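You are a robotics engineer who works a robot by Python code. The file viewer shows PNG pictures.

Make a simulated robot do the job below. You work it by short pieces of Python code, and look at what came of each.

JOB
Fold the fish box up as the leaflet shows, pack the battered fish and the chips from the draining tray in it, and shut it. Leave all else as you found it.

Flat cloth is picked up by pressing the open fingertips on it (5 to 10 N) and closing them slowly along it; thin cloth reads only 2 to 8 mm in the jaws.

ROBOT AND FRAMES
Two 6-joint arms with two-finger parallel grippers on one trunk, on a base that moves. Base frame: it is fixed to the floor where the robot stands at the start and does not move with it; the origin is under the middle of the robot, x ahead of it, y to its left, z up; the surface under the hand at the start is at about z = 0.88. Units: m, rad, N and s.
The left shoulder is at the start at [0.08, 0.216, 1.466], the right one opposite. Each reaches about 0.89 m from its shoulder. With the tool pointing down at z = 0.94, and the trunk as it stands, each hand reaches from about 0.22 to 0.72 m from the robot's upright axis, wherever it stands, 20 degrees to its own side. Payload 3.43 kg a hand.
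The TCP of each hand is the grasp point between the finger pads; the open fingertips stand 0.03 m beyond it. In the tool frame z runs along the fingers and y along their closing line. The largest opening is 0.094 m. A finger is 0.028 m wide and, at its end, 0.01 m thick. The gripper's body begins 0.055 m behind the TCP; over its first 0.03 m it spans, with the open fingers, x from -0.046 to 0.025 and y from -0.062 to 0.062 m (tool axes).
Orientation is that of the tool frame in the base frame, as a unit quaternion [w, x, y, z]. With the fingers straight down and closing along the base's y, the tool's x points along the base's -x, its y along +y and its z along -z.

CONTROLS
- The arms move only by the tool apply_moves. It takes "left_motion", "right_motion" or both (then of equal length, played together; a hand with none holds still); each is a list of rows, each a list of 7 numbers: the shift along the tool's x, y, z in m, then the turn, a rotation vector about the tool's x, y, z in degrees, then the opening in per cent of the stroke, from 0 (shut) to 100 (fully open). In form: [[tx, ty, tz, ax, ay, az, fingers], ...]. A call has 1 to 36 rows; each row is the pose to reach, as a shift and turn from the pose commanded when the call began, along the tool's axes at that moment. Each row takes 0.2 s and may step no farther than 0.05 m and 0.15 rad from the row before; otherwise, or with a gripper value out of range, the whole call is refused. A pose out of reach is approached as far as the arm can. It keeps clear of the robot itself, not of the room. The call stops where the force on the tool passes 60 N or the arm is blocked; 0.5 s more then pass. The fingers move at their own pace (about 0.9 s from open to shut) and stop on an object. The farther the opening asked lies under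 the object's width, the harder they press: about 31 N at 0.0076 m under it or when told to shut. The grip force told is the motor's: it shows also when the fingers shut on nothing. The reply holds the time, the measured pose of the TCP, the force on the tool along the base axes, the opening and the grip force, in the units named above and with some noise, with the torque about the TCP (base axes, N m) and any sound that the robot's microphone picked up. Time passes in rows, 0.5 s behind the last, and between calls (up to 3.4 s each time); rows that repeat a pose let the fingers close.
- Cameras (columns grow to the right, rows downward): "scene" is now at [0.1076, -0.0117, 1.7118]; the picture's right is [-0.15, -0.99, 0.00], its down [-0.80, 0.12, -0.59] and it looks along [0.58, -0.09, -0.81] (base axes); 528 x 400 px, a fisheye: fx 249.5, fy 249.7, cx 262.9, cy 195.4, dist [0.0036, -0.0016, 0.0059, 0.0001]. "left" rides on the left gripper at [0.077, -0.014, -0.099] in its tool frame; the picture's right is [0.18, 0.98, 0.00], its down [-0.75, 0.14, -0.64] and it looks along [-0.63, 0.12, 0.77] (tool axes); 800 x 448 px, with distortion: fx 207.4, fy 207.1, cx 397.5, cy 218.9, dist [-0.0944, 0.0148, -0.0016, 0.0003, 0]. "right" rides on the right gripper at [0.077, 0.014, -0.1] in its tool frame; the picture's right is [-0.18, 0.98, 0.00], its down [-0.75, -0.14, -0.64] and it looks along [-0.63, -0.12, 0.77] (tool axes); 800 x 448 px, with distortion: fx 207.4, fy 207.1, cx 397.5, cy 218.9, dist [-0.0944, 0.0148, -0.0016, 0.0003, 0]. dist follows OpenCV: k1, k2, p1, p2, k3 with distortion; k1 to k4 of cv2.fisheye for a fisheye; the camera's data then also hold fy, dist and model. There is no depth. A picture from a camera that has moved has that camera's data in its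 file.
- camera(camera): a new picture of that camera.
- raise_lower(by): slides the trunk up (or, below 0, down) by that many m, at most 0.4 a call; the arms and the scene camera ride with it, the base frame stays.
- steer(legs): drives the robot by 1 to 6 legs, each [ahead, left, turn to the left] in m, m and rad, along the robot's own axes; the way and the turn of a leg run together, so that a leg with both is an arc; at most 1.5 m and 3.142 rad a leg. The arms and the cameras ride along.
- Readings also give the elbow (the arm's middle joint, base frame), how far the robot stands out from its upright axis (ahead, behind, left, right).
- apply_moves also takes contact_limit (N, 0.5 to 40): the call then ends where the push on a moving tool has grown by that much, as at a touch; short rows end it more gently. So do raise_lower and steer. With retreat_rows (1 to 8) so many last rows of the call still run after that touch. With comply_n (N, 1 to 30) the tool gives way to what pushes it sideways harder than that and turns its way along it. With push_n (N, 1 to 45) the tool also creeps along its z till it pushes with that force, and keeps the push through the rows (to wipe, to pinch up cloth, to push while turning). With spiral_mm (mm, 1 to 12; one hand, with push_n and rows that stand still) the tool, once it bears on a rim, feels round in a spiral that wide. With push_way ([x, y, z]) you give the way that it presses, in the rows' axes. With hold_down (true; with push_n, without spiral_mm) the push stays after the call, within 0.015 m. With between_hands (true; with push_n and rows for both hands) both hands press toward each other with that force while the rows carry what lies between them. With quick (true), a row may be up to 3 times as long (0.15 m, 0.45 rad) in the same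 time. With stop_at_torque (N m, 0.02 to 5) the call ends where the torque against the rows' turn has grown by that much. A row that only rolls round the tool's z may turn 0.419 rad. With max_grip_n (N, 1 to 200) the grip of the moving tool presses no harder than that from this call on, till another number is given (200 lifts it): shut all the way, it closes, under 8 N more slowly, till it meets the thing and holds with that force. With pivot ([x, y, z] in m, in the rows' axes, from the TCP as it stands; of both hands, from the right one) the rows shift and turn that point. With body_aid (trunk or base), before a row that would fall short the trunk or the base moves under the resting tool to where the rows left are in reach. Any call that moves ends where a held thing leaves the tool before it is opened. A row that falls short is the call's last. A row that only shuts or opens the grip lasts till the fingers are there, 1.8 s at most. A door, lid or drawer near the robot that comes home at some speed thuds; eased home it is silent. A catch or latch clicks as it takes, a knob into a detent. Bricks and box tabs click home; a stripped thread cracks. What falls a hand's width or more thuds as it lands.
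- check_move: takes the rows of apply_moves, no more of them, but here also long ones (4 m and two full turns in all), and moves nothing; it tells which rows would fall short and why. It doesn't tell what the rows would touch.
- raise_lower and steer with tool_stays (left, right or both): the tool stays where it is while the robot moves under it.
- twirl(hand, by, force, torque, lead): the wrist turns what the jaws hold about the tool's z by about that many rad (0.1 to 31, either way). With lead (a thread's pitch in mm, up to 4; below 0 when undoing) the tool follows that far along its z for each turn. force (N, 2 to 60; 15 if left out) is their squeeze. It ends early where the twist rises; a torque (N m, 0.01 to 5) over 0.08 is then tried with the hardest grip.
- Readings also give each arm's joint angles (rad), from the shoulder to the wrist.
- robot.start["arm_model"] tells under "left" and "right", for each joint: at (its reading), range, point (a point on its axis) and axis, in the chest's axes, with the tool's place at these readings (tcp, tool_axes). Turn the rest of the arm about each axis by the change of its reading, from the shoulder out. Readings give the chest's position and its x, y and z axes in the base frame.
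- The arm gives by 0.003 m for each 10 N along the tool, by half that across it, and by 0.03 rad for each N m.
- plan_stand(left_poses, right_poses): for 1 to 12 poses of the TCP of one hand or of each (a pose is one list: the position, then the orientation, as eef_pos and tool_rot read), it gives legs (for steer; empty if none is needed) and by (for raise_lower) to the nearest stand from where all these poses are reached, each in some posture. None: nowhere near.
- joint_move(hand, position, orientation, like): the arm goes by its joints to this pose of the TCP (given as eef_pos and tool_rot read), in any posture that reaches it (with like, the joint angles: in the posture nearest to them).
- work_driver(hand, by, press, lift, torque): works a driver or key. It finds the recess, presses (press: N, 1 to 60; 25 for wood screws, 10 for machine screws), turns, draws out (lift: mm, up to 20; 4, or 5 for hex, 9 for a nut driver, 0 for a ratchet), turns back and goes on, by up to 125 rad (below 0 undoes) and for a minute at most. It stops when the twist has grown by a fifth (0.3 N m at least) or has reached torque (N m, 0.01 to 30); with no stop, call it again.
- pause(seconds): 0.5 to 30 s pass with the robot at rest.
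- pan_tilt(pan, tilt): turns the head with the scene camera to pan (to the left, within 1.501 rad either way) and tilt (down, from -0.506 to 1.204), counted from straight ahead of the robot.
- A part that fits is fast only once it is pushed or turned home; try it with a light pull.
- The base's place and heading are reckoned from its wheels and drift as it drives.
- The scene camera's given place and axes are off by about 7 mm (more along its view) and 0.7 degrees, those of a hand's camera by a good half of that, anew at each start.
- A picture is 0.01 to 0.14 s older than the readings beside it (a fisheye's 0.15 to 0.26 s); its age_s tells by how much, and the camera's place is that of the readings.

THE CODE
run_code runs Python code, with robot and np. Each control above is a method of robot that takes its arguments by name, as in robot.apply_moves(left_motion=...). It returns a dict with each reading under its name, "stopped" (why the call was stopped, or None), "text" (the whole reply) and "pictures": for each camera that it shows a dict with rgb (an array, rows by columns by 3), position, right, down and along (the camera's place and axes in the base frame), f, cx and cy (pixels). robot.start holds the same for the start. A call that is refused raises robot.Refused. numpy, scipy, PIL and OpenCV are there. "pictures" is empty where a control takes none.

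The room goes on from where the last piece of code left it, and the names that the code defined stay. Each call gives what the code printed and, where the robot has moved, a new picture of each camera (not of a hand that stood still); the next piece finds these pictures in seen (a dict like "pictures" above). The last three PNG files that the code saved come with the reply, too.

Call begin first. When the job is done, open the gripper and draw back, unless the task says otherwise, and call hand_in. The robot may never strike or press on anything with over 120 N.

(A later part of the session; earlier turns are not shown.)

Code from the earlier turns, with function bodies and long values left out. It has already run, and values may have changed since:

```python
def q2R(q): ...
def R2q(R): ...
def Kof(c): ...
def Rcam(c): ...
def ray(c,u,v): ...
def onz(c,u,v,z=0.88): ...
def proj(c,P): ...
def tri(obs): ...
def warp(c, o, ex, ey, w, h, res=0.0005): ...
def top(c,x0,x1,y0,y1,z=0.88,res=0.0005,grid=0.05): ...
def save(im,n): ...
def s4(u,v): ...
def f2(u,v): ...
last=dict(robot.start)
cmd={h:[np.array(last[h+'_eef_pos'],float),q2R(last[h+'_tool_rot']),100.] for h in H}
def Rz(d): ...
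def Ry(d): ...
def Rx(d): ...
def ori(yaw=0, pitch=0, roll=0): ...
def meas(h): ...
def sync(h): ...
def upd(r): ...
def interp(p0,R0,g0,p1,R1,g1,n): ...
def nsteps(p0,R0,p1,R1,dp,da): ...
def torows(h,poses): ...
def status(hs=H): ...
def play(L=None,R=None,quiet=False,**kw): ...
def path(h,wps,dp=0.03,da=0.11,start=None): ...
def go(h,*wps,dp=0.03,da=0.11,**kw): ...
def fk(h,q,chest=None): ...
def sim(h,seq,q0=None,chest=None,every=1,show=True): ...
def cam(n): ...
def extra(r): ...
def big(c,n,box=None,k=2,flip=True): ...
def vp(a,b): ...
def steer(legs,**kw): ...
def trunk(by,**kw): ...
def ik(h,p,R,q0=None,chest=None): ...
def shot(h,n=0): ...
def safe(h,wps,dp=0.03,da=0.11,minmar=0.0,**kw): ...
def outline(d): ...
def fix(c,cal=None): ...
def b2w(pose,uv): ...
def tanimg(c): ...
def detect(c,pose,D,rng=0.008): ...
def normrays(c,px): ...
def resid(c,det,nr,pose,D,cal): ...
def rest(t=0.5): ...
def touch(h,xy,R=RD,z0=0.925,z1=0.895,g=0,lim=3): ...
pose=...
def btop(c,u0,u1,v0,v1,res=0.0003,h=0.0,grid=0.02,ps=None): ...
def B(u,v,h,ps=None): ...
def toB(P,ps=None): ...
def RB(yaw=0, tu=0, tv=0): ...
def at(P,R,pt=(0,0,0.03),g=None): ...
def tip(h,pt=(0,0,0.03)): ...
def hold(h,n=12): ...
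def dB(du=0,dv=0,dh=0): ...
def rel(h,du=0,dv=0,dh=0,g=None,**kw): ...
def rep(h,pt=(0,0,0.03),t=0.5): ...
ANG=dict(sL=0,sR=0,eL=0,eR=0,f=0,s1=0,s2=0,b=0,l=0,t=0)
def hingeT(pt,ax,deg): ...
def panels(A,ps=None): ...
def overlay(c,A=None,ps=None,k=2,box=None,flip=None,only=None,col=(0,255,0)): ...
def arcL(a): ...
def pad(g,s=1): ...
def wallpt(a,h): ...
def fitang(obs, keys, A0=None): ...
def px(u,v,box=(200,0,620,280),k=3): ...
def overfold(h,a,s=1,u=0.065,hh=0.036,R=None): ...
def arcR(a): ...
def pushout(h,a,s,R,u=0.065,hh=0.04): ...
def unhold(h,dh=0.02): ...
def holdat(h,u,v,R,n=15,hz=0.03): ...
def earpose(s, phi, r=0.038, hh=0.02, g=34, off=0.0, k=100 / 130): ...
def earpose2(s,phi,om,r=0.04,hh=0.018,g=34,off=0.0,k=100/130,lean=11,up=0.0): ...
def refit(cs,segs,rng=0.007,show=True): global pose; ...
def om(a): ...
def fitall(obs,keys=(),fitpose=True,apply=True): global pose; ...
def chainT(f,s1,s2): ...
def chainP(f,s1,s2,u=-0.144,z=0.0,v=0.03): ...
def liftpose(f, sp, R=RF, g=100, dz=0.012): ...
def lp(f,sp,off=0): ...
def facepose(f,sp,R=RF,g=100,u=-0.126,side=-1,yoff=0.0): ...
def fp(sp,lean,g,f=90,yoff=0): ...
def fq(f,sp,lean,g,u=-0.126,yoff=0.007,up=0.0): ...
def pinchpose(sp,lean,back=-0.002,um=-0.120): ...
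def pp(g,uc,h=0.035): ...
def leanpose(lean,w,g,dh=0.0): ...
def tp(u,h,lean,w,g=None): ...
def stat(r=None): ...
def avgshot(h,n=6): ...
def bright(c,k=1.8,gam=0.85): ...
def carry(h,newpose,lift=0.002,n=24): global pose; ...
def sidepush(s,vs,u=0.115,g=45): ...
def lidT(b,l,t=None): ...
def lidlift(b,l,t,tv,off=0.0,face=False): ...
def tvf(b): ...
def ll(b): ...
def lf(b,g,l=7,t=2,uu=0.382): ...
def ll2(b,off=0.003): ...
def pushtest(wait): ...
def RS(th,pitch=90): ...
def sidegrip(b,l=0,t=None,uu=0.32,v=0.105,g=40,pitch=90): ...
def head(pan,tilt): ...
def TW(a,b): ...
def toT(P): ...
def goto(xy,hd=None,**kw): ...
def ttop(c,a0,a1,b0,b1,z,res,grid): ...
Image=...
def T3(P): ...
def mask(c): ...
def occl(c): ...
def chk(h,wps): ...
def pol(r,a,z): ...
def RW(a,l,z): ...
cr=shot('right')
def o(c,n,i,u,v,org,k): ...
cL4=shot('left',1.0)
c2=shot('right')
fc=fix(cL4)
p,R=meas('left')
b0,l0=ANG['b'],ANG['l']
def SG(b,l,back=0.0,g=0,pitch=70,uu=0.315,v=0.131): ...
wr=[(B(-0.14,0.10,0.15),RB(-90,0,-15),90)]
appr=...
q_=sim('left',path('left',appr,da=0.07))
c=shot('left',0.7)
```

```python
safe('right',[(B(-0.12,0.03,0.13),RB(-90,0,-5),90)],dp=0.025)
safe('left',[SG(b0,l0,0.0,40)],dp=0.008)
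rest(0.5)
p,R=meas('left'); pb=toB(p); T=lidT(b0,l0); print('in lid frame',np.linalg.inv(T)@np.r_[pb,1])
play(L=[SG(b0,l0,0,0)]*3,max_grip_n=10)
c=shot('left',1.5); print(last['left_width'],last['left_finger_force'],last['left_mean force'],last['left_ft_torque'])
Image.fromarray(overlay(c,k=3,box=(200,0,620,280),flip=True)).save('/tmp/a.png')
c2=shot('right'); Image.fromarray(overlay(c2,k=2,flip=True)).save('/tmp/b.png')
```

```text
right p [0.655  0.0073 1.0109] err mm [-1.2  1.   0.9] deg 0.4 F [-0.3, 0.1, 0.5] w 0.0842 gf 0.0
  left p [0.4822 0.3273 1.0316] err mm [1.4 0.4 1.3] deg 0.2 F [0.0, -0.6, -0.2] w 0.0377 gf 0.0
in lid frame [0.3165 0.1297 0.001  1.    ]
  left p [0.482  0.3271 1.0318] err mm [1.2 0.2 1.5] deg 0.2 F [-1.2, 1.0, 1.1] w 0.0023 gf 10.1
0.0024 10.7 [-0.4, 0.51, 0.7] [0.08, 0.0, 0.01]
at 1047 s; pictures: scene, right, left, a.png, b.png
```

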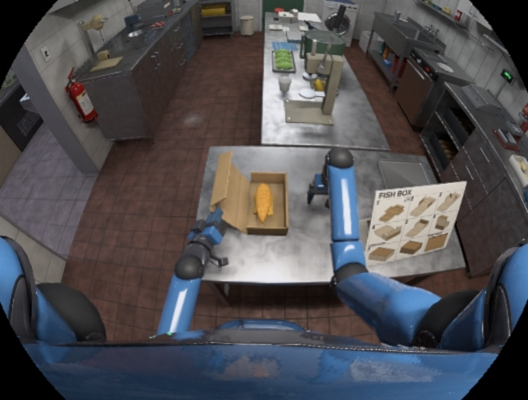

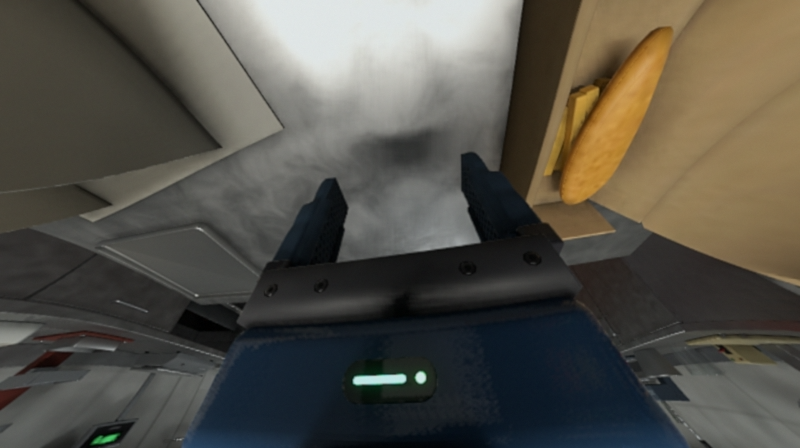

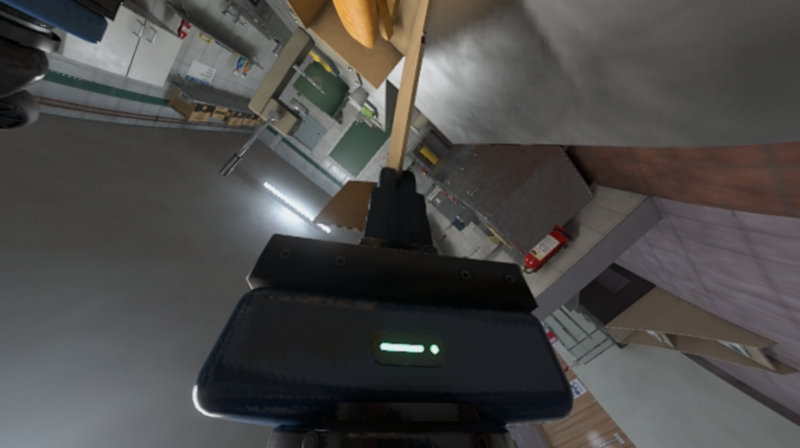

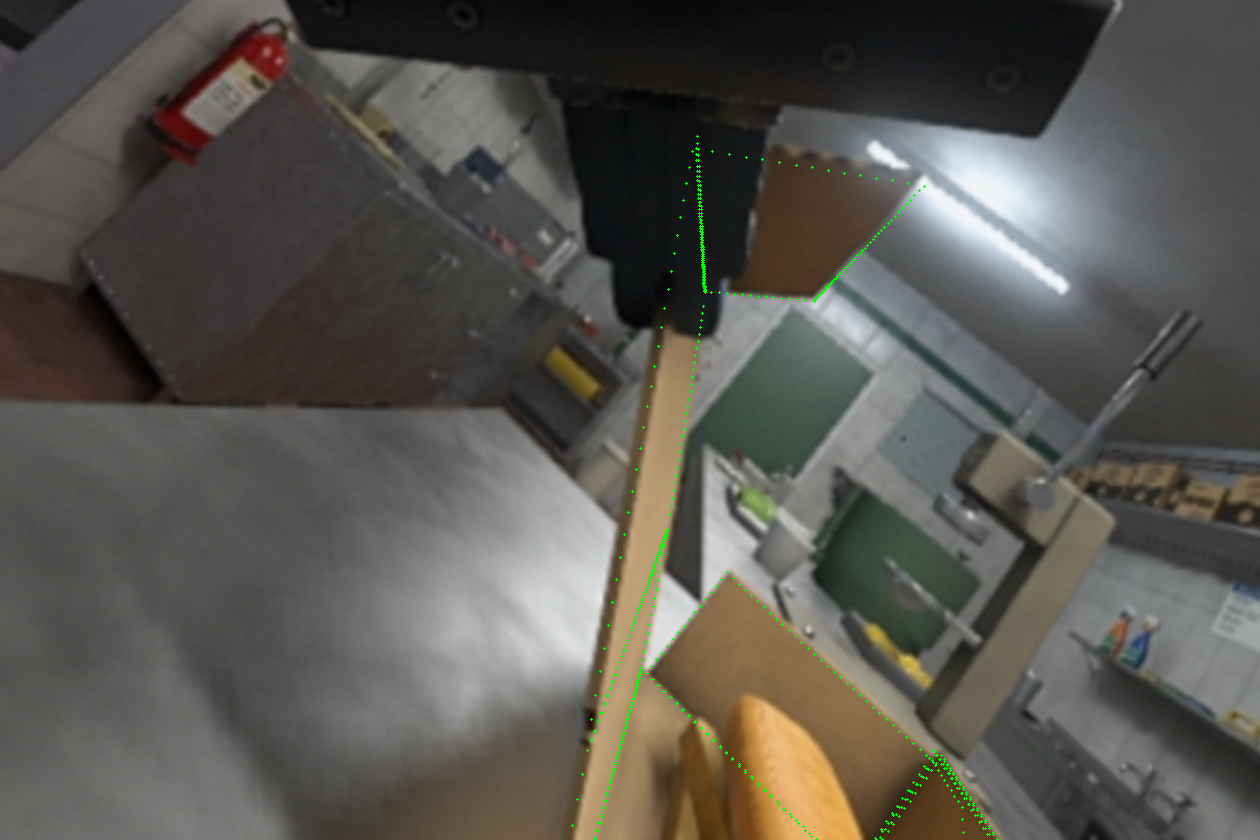

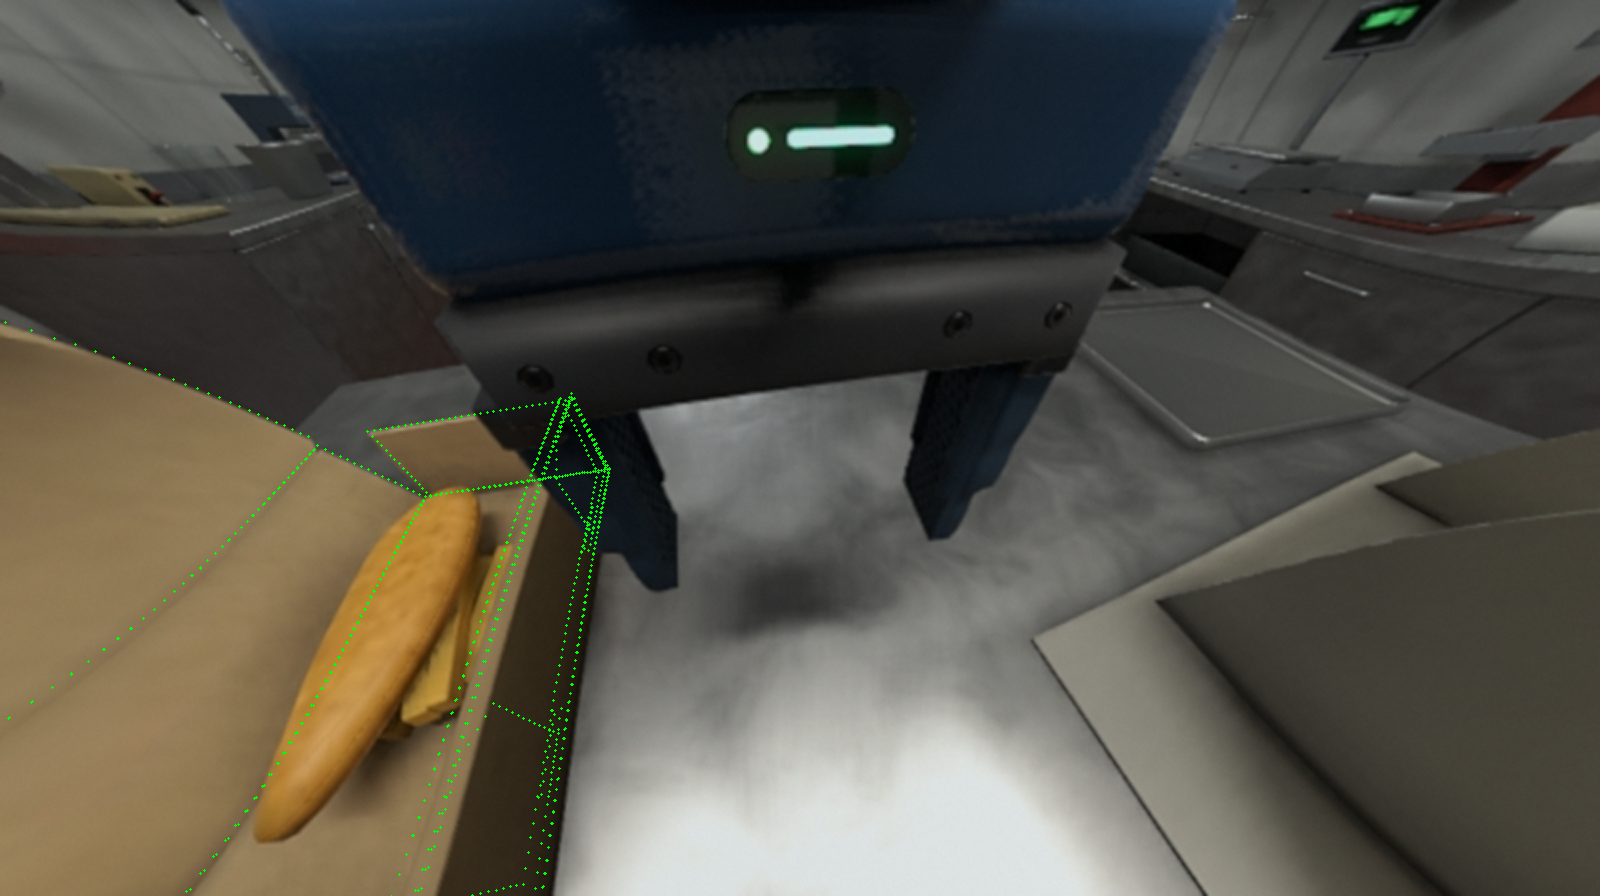

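```python
def lidpath(wps,step=2.0,g=0,dz=0.0):
    seq=[]
    for (b1,l1),(b2,l2) in zip(wps[:-1],wps[1:]):
        n=max(1,int(np.ceil(max(abs(b2-b1),abs(l2-l1),abs(b2+l2-b1-l1))/step)))
        for t in np.linspace(0,1,n+1)[1:]:
            P,Rr,_=SG(b1+(b2-b1)*t,l1+(l2-l1)*t); seq.append((P+[0,0,dz],Rr,g))
    return seq
def lidgo(*wps,step=2.0,dz=0.0,**kw):
    seq=lidpath([(ANG['b'],ANG['l'])]+list(wps),step,dz=dz); sim('left',seq)
    r=play(L=seq,**kw)
    if not r['stopped']: ANG['b'],ANG['l']=wps[-1]
    return r
def look(t=0.7,rb=None):
    global cl,cr
    cl=shot('left',t); print('F',last['left_mean force'],'T',last['left_ft_torque'],'w',last['left_width'],last['left_finger_force'])
    Image.fromarray(overlay(cl,k=3,box=(150,0,570,280),flip=True)).save('/tmp/a.png')
    cr=shot('right'); Image.fromarray(overlay(cr,k=3,box=rb or (440,0,800,330),flip=True)).save('/tmp/b.png')
lidgo((75,0),contact_limit=8); rest(0.7); print(last['left_mean force'])
lidgo((88,0),contact_limit=8)
look()
```

```text
left rows 9 worst margin,row,joint (0.503, 8, 3) err 0.0000 jump 0.12 q end [-0.44 -0.38  0.    2.06 -0.62 -0.56  0.94]
  left p [0.4912 0.2839 1.0496] err mm [0.7 0.1 0.3] deg 0.4 F [0.5, -0.4, -0.7] w 0.0024 gf 9.9
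[0.21, -0.25, -1.55]
left rows 7 worst margin,row,joint (0.503, 0, 3) err 0.0000 jump 0.04 q end [-0.64 -0.3   0.    2.03 -0.87 -0.79  0.97]
  left p [0.5008 0.2455 1.0555] err mm [ 1.8 -0.3  0.1] deg 0.2 F [-0.7, 1.0, -1.7] w 0.0024 gf 10.8
F [-0.14, 0.14, -1.84] T [-0.03, 0.0, 0.06] w 0.0024 10.0
at 1054 s; pictures: scene, left, a.png, b.png
```

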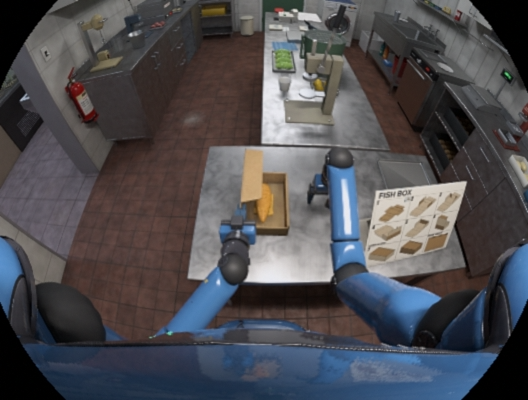

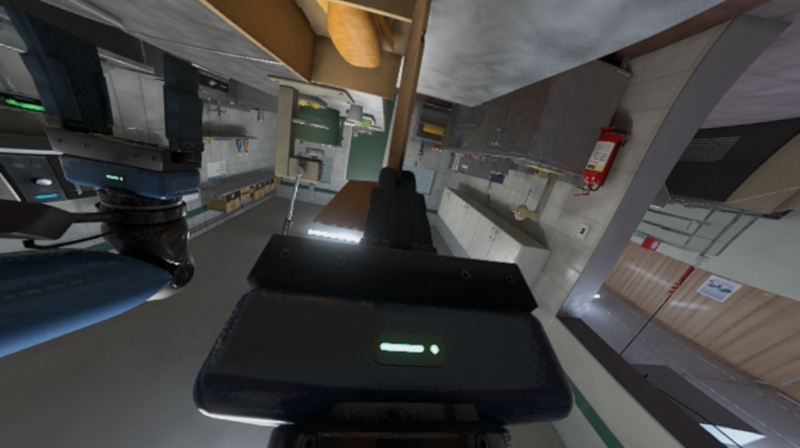

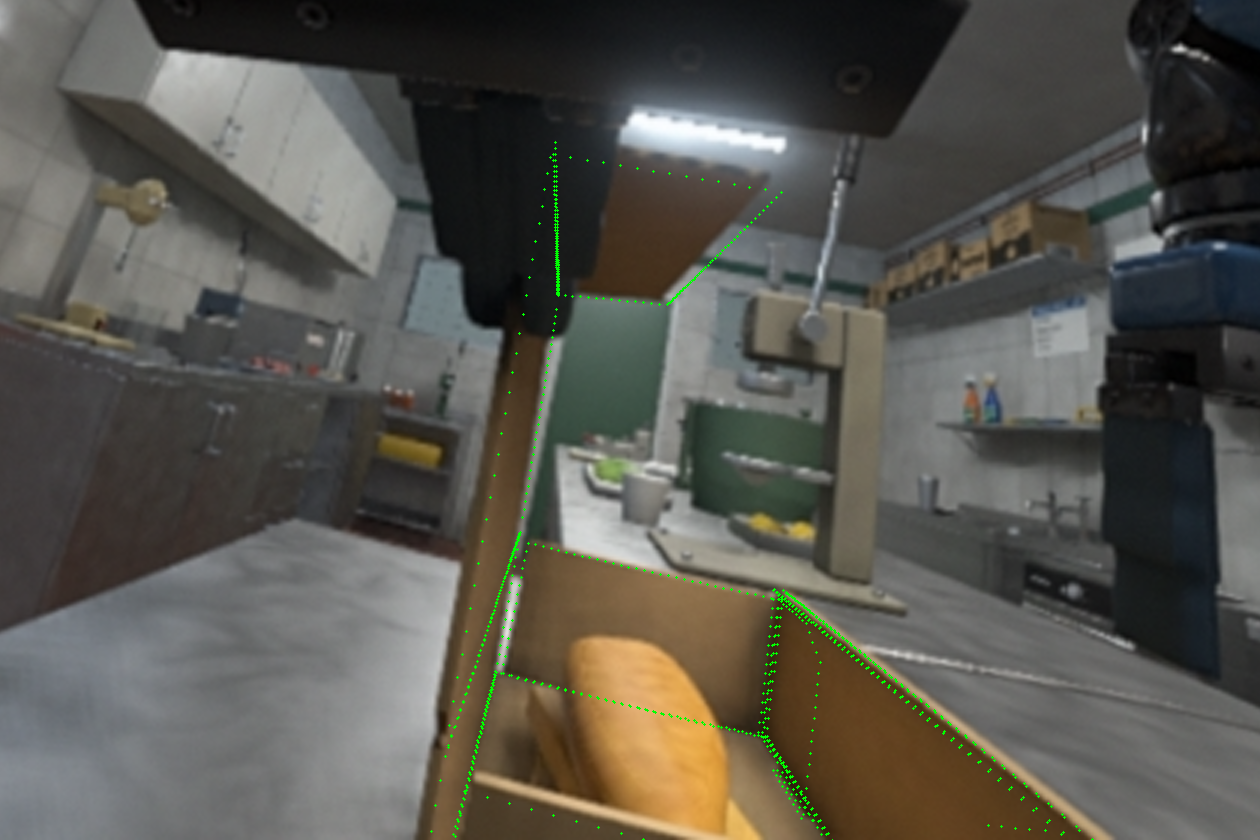

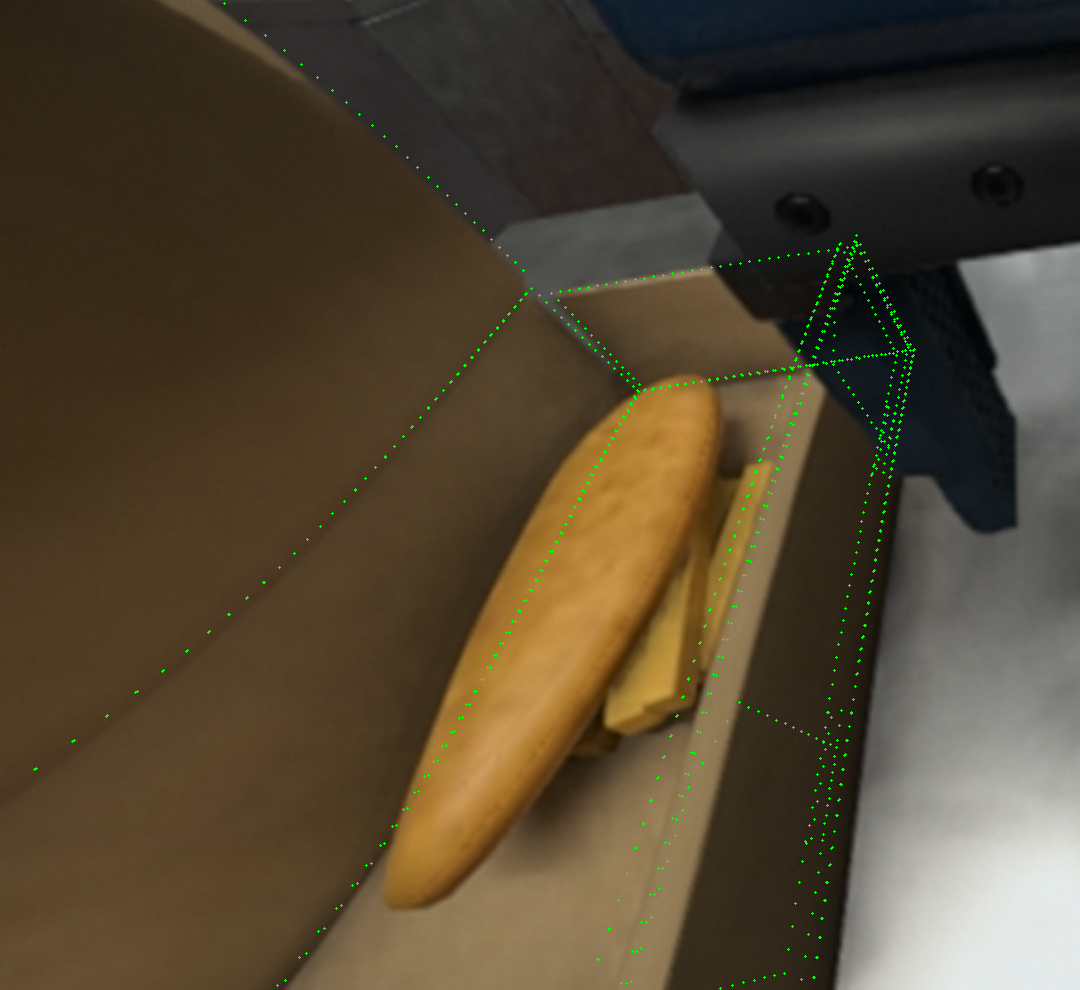

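```python
lidgo((89,0),dz=-0.0025,contact_limit=8); rest(0.7); print(last['left_mean force'])
lidgo((102,0),dz=-0.0025,step=1.5,contact_limit=6)
look()
```

```text
left rows 1 worst margin,row,joint (0.547, 0, 3) err 0.0000 jump 0.00 q end [-0.65 -0.29  0.    2.02 -0.89 -0.8   0.97]
  left p [0.5004 0.2443 1.0561] err mm [0.8 1.5 3.1] deg 0.3 F [0.9, 0.4, 0.9] w 0.0024 gf 10.8
[1.22, 0.65, 2.52]
left rows 9 worst margin,row,joint (0.555, 0, 3) err 0.0000 jump 0.02 q end [-0.81 -0.19  0.    1.92 -1.04 -0.99  0.91]
  left p [0.5061 0.2045 1.0528] err mm [-2.1 -0.   3.4] deg 0.4 F [-0.2, 1.7, 5.1] w 0.0025 gf 10.4
F [-0.06, 2.68, 5.36] T [0.23, 0.07, 0.16] w 0.0025 11.0
at 1058 s; pictures: scene, left, a.png, b.png
```

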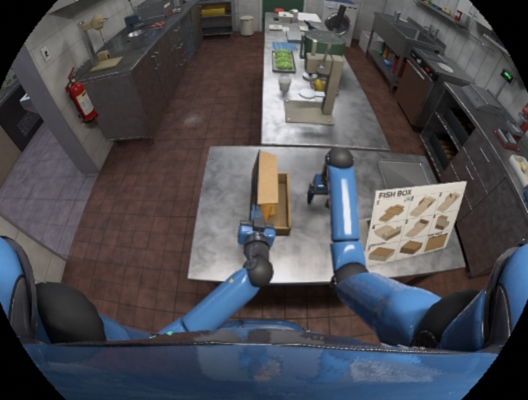

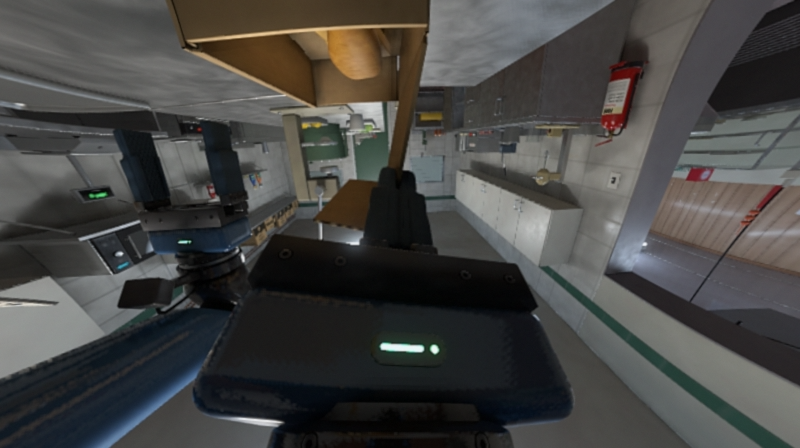

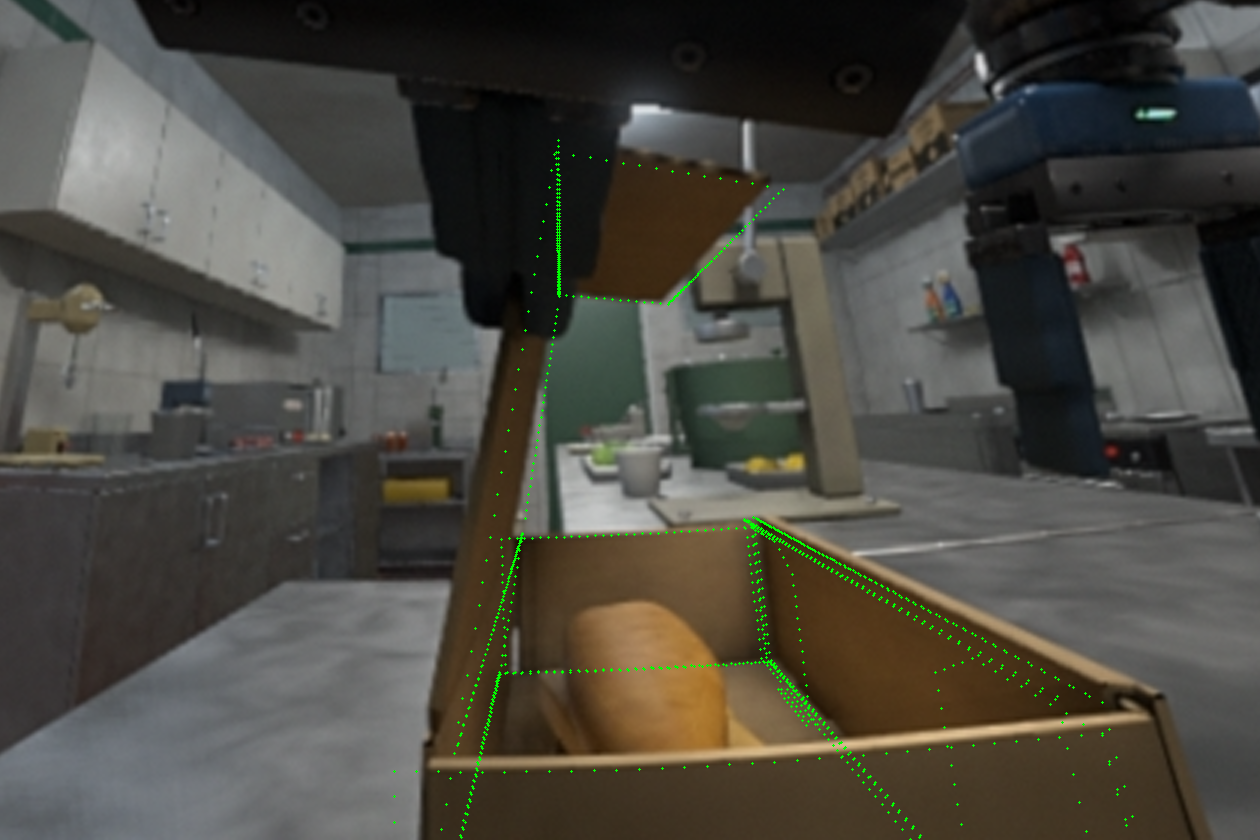

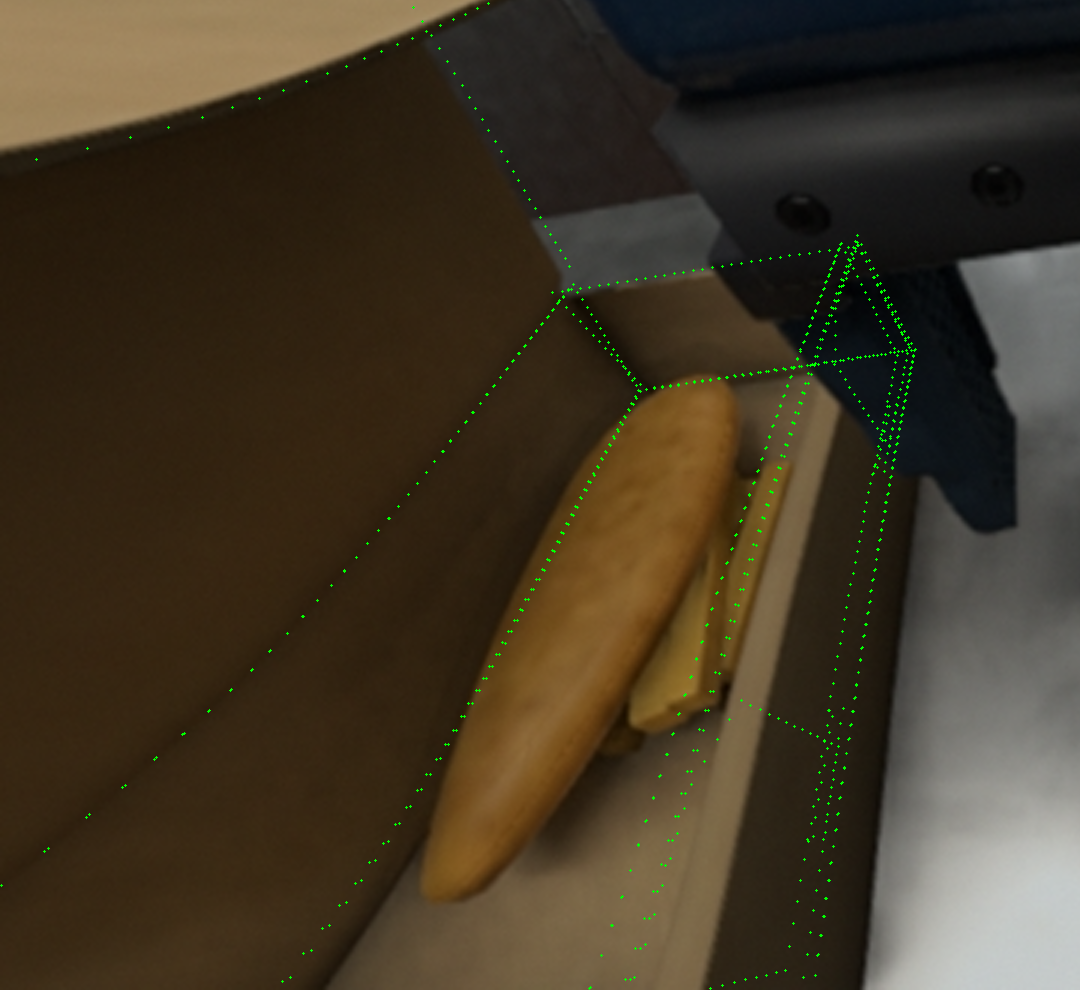

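```python
ca=avgshot('left') if callable(globals().get('avgshot')) else cl
big(ca,'/tmp/a.png',(380,0,460,120),9,True)
bb=(150,0,570,280)
obs=[(cl,'sL',2,*px(428,763,bb)),(cl,'sL',3,*px(1150,715,bb)),(cl,'sR',2,*px(523,540,bb)),(cl,'sR',3,*px(765,524,bb)),(cl,'b',2,*px(434,738,bb))]
fitall(obs,['b'],apply=False)
p,R=meas('left'); print(toB(p))
```

```text
pose [0.6617 0.1212] yaw 102.2 {'b': 91.7} res [-3.2 -1.3  3.1 -4.5  1.1  0.8 -1.6 -0.5  0.  -0.6]
[0.1062 0.1331 0.1728]
at 1058 s; pictures: a.png
```

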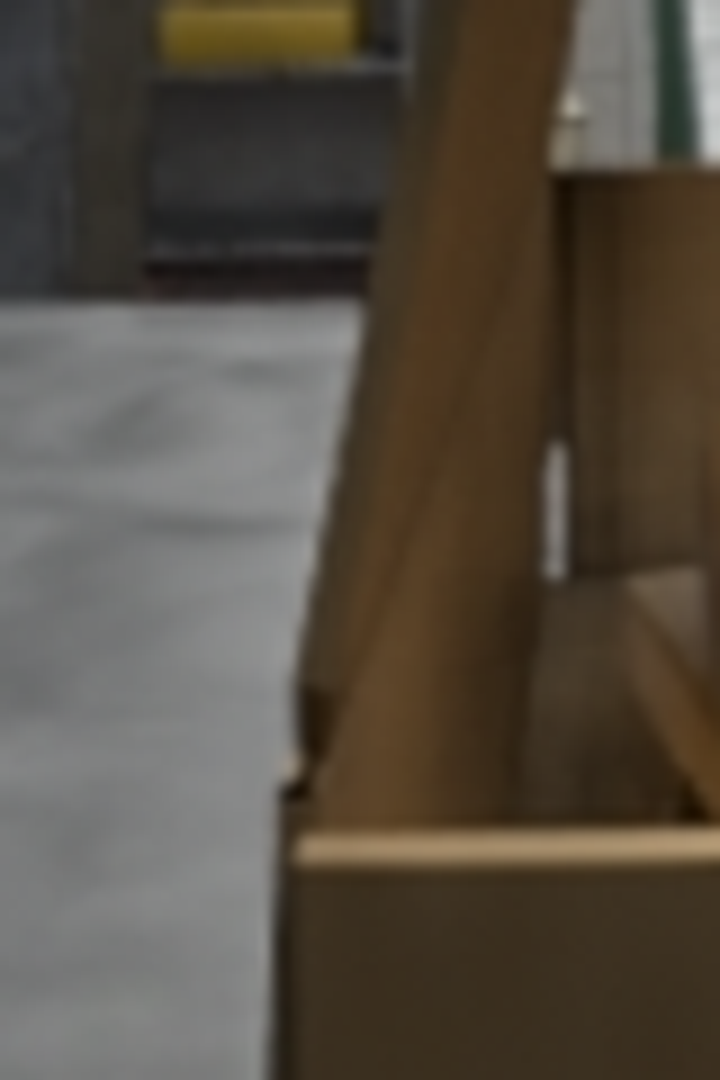

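```python
fitall(obs,['b'],apply=True)
ANG['l']=102-ANG['b']
p,R=meas('left'); print(np.linalg.inv(lidT(ANG['b'],ANG['l']))@np.r_[toB(p),1])
print(toB(SG(ANG['b'],ANG['l'])[0]),toB(cmd['left'][0]))
seq=path('left',[(SG(89,13)[0]+[0,0,-0.0005],SG(89,13)[1],0)],dp=0.002)
play(L=seq); ANG['b'],ANG['l']=89,13
rest(0.7); print(last['left_mean force'])
lidgo((80,40),dz=-0.0005,step=2,contact_limit=6)
look()
```

```text
pose [0.6617 0.1212] yaw 102.2 {'b': 91.7} res [-3.2 -1.3  3.1 -4.5  1.1  0.8 -1.6 -0.5  0.  -0.6]
[0.3152 0.1346 0.0045 1.    ]
[0.1183 0.131  0.1734] [0.1139 0.1325 0.1694]
  left p [0.5078 0.2127 1.0538] err mm [-0.3  0.3  0.9] deg 0.4 F [0.9, 0.3, -1.5] w 0.0026 gf 10.9
[0.74, -0.29, -1.47]
left rows 14 worst margin,row,joint (0.631, 0, 3) err 0.0000 jump 0.01 q end [-0.88 -0.13  0.    1.81 -1.17 -1.1   0.73]
  left p [0.5134 0.1933 1.0421] err mm [1.2 0.  1.6] deg 0.5 F [-0.8, 0.4, -1.2] w 0.0029 gf 11.0
F [-0.48, -0.67, -0.93] T [-0.22, -0.08, -0.21] w 0.0028 11.0
at 1064 s; pictures: scene, left, a.png, b.png
```

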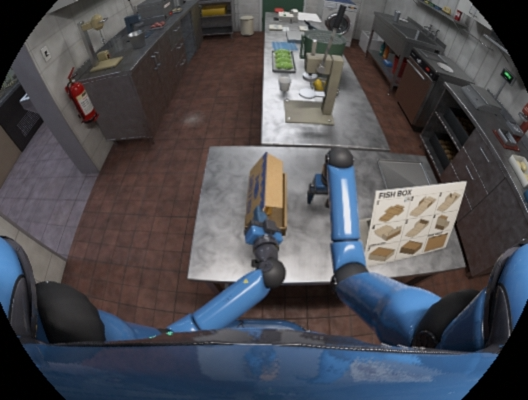

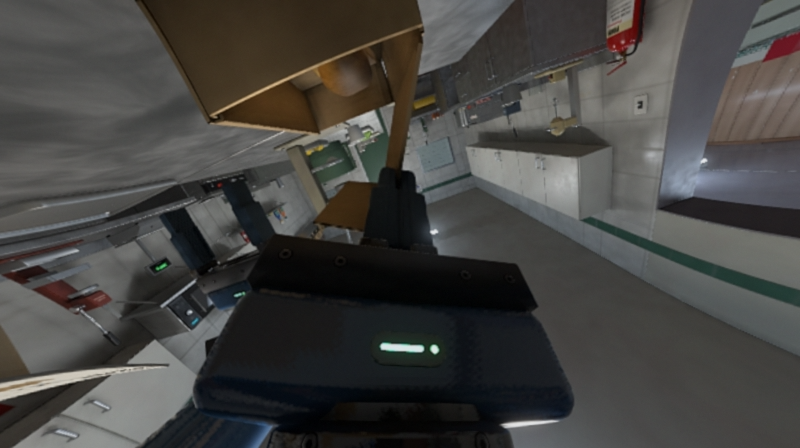

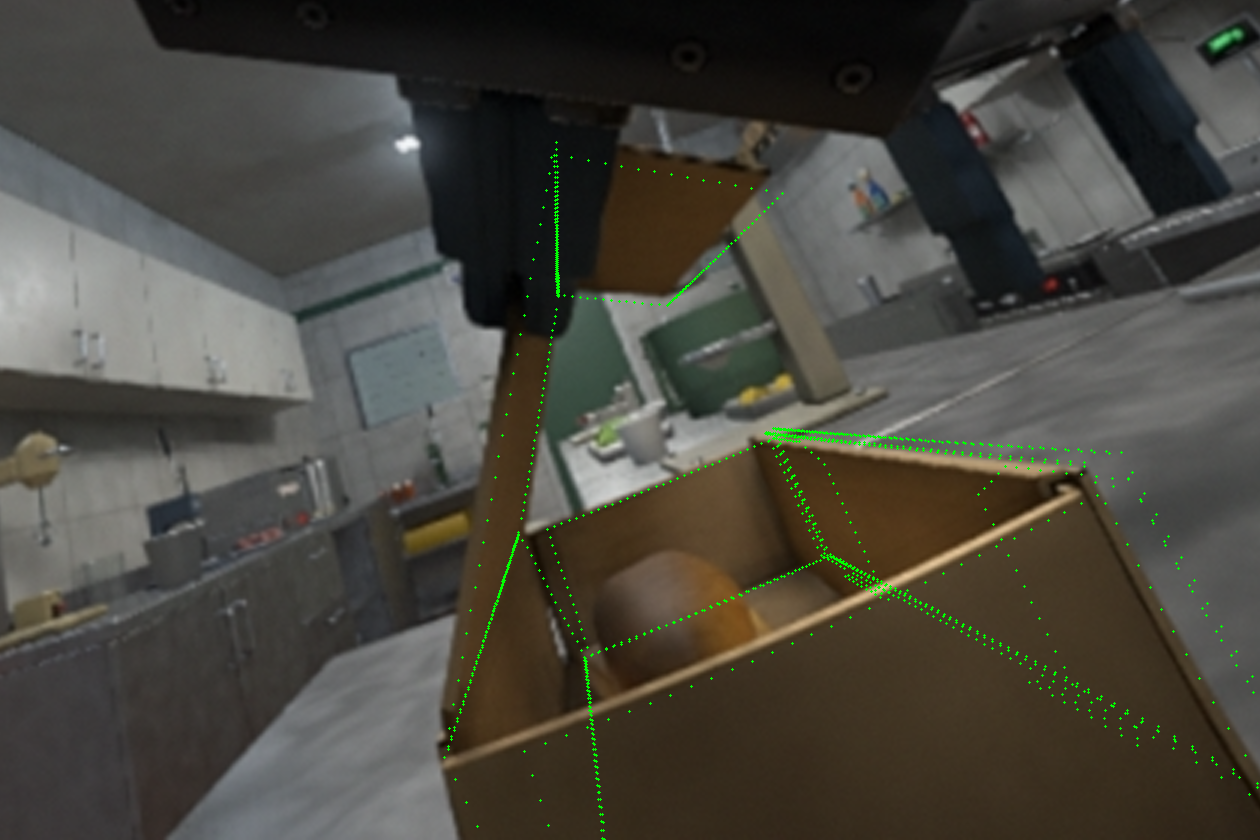

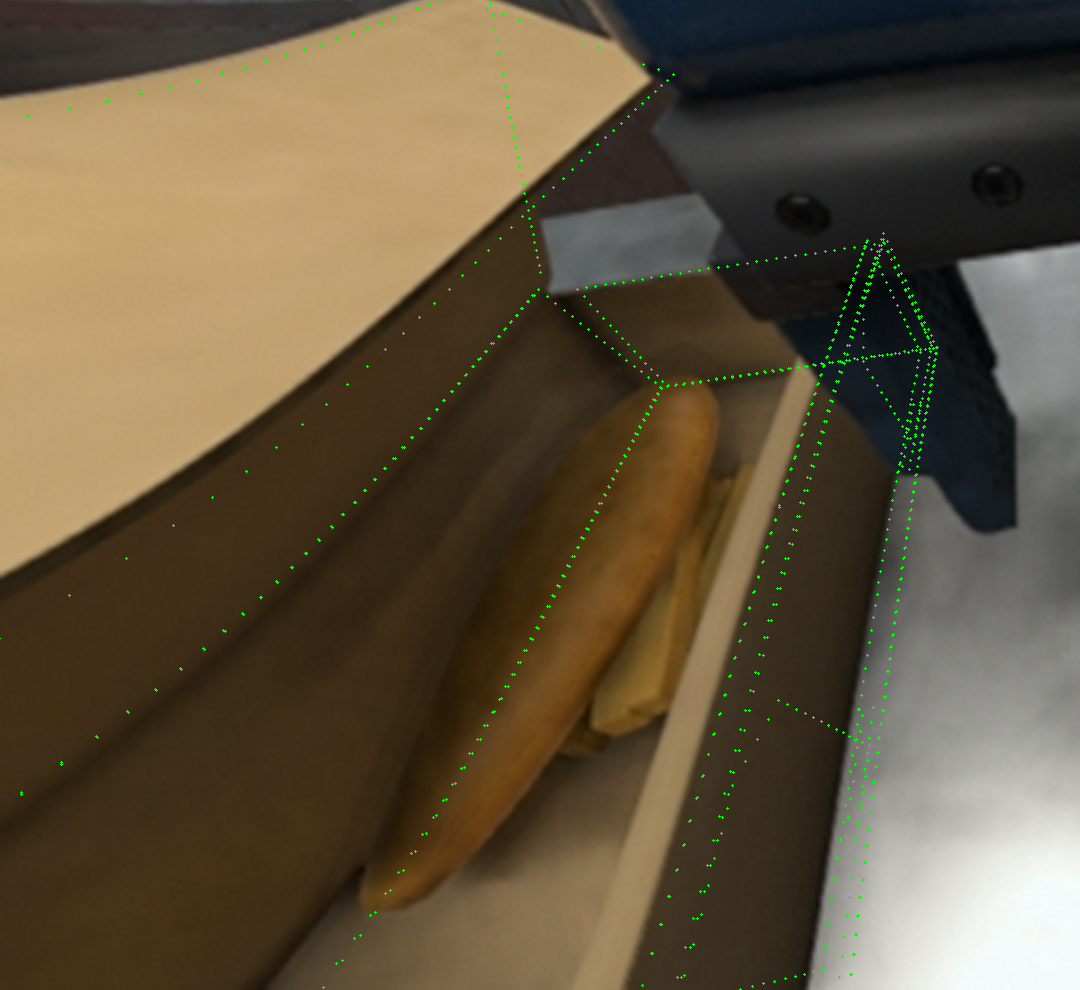

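```python
obs=[(cl,'sL',2,*px(447,764,bb)),(cl,'sL',3,*px(1080,490,bb)),(cl,'sR',2,*px(538,530,bb)),(cl,'sR',3,*px(755,441,bb)),(cl,'b',2,*px(447,745,bb))]
fitall(obs,['b'],apply=True)
ANG['l']=120-ANG['b']
p,R=meas('left'); print(np.linalg.inv(lidT(ANG['b'],ANG['l']))@np.r_[toB(p),1])
look(0.5)
RH=RB(-90,32,-5); gH=22
print(RH[:,1]@np.array([np.cos(pose[2]),np.sin(pose[2]),0]))
wr=[at(B(-0.04,-0.02,0.11),RH,pad(gH,1),gH),at(B(0.003,-0.02,0.09),RH,pad(gH,1),gH),at(B(0.003,-0.02,0.073),RH,pad(gH,1),gH)]
q_=sim('right',path('right',wr)); chk('right',wr); print(np.round([toB(x) for x in fk('right',q_)[2]],3))
print(toB([0.62,-0.137,1.137]))
```

```text
pose [0.659  0.1319] yaw 100.8 {'b': 91.6} res [-3.6 -1.1  1.1 -5.4  1.7 -1.  -2.1 -0.8  0.2  0.6]
[0.3152 0.1315 0.0009 1.    ]
F [-0.12, -0.68, -0.98] T [-0.28, -0.12, -0.25] w 0.0028 11.1
0.8480480961564265
right rows 9 worst margin,row,joint (0.194, 0, 5) err 0.0000 jump 0.10 q end [-0.    0.47  0.    1.16  0.55 -1.53  0.03]
every row is in reach
[[-0.155  0.514  0.69 ]
 [-0.155  0.514  0.589]
 [-0.152  0.464  0.492]
 [-0.145  0.316  0.283]
 [-0.14   0.212  0.252]
 [-0.13  -0.003  0.266]
 [-0.093 -0.008  0.207]]
[-0.2569  0.0885  0.257 ]
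at 1064 s; pictures: scene, a.png, b.png
```

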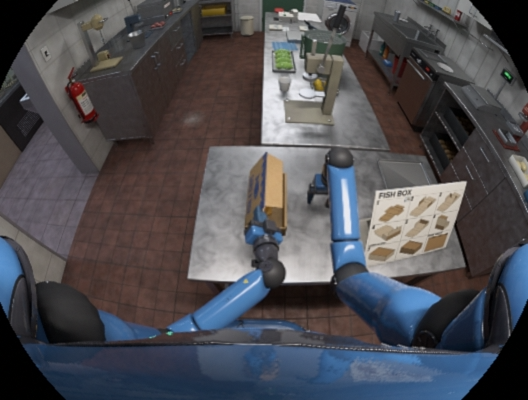

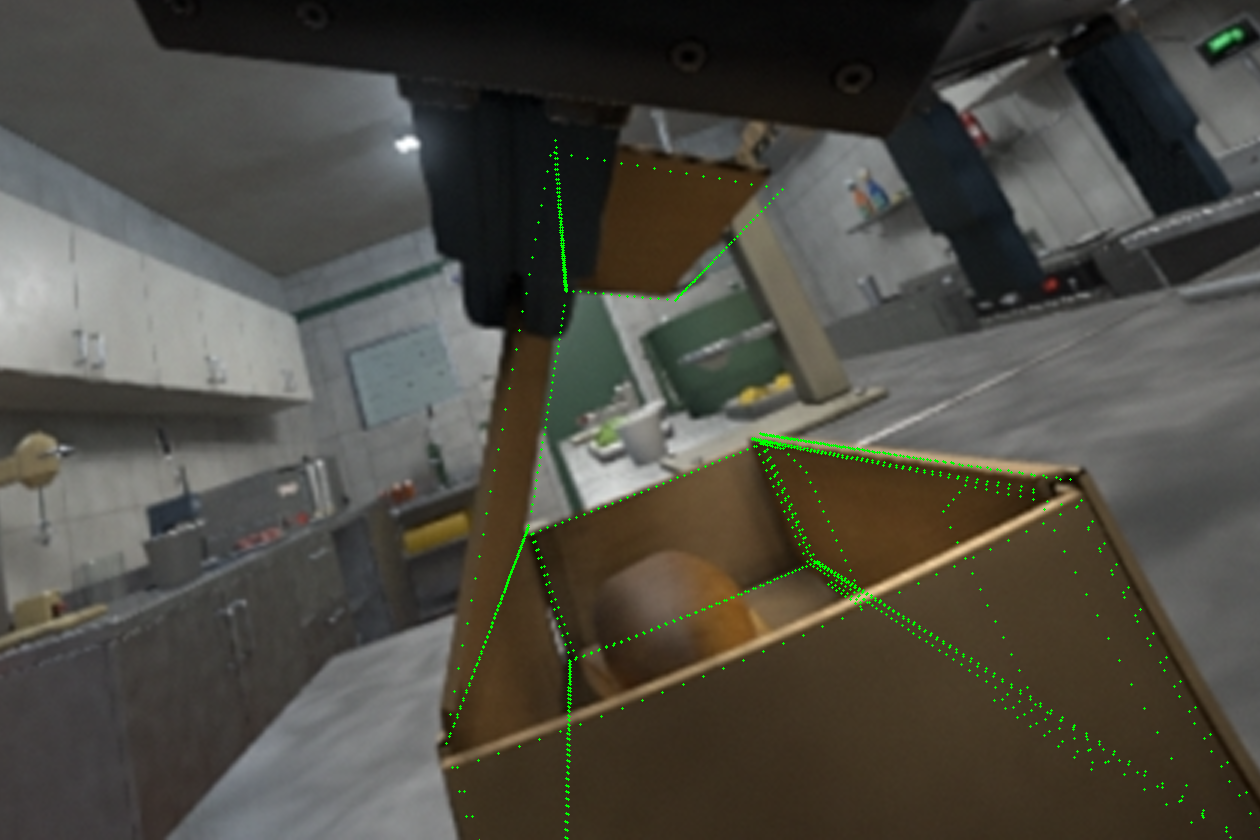

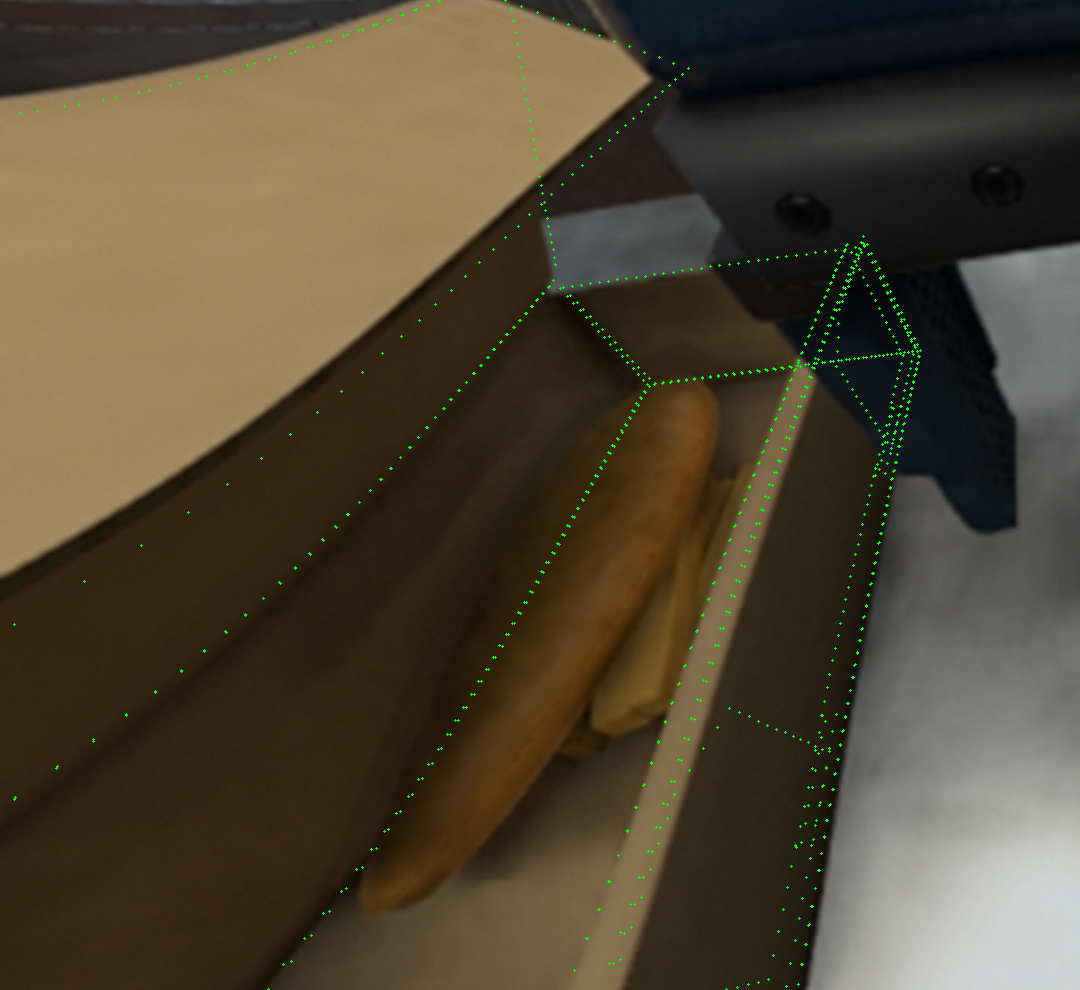

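```python
pose[2]=np.radians(101.6); pose[1]+=0.0008
RH=RB(-90,32,-5)
wr=[at(B(-0.04,-0.02,0.10),RH,pad(gH,1),gH),at(B(0.003,-0.02,0.082),RH,pad(gH,1),gH)]
safe('right',wr,dp=0.012,da=0.07)
look(0.7,rb=(300,0,660,300)); print(tip('right',pad(gH,1)))
```

```text
right p [0.6796 0.1173 0.9809] err mm [-1.7  2.1 -1. ] deg 0.4 F [0.8, -0.2, 0.2] w 0.0483 gf 0.0
F [-0.47, -0.23, -0.54] T [-0.19, -0.04, -0.1] w 0.0028 10.6
[ 0.0039 -0.0182  0.0825]
at 1069 s; pictures: scene, right, a.png, b.png
```

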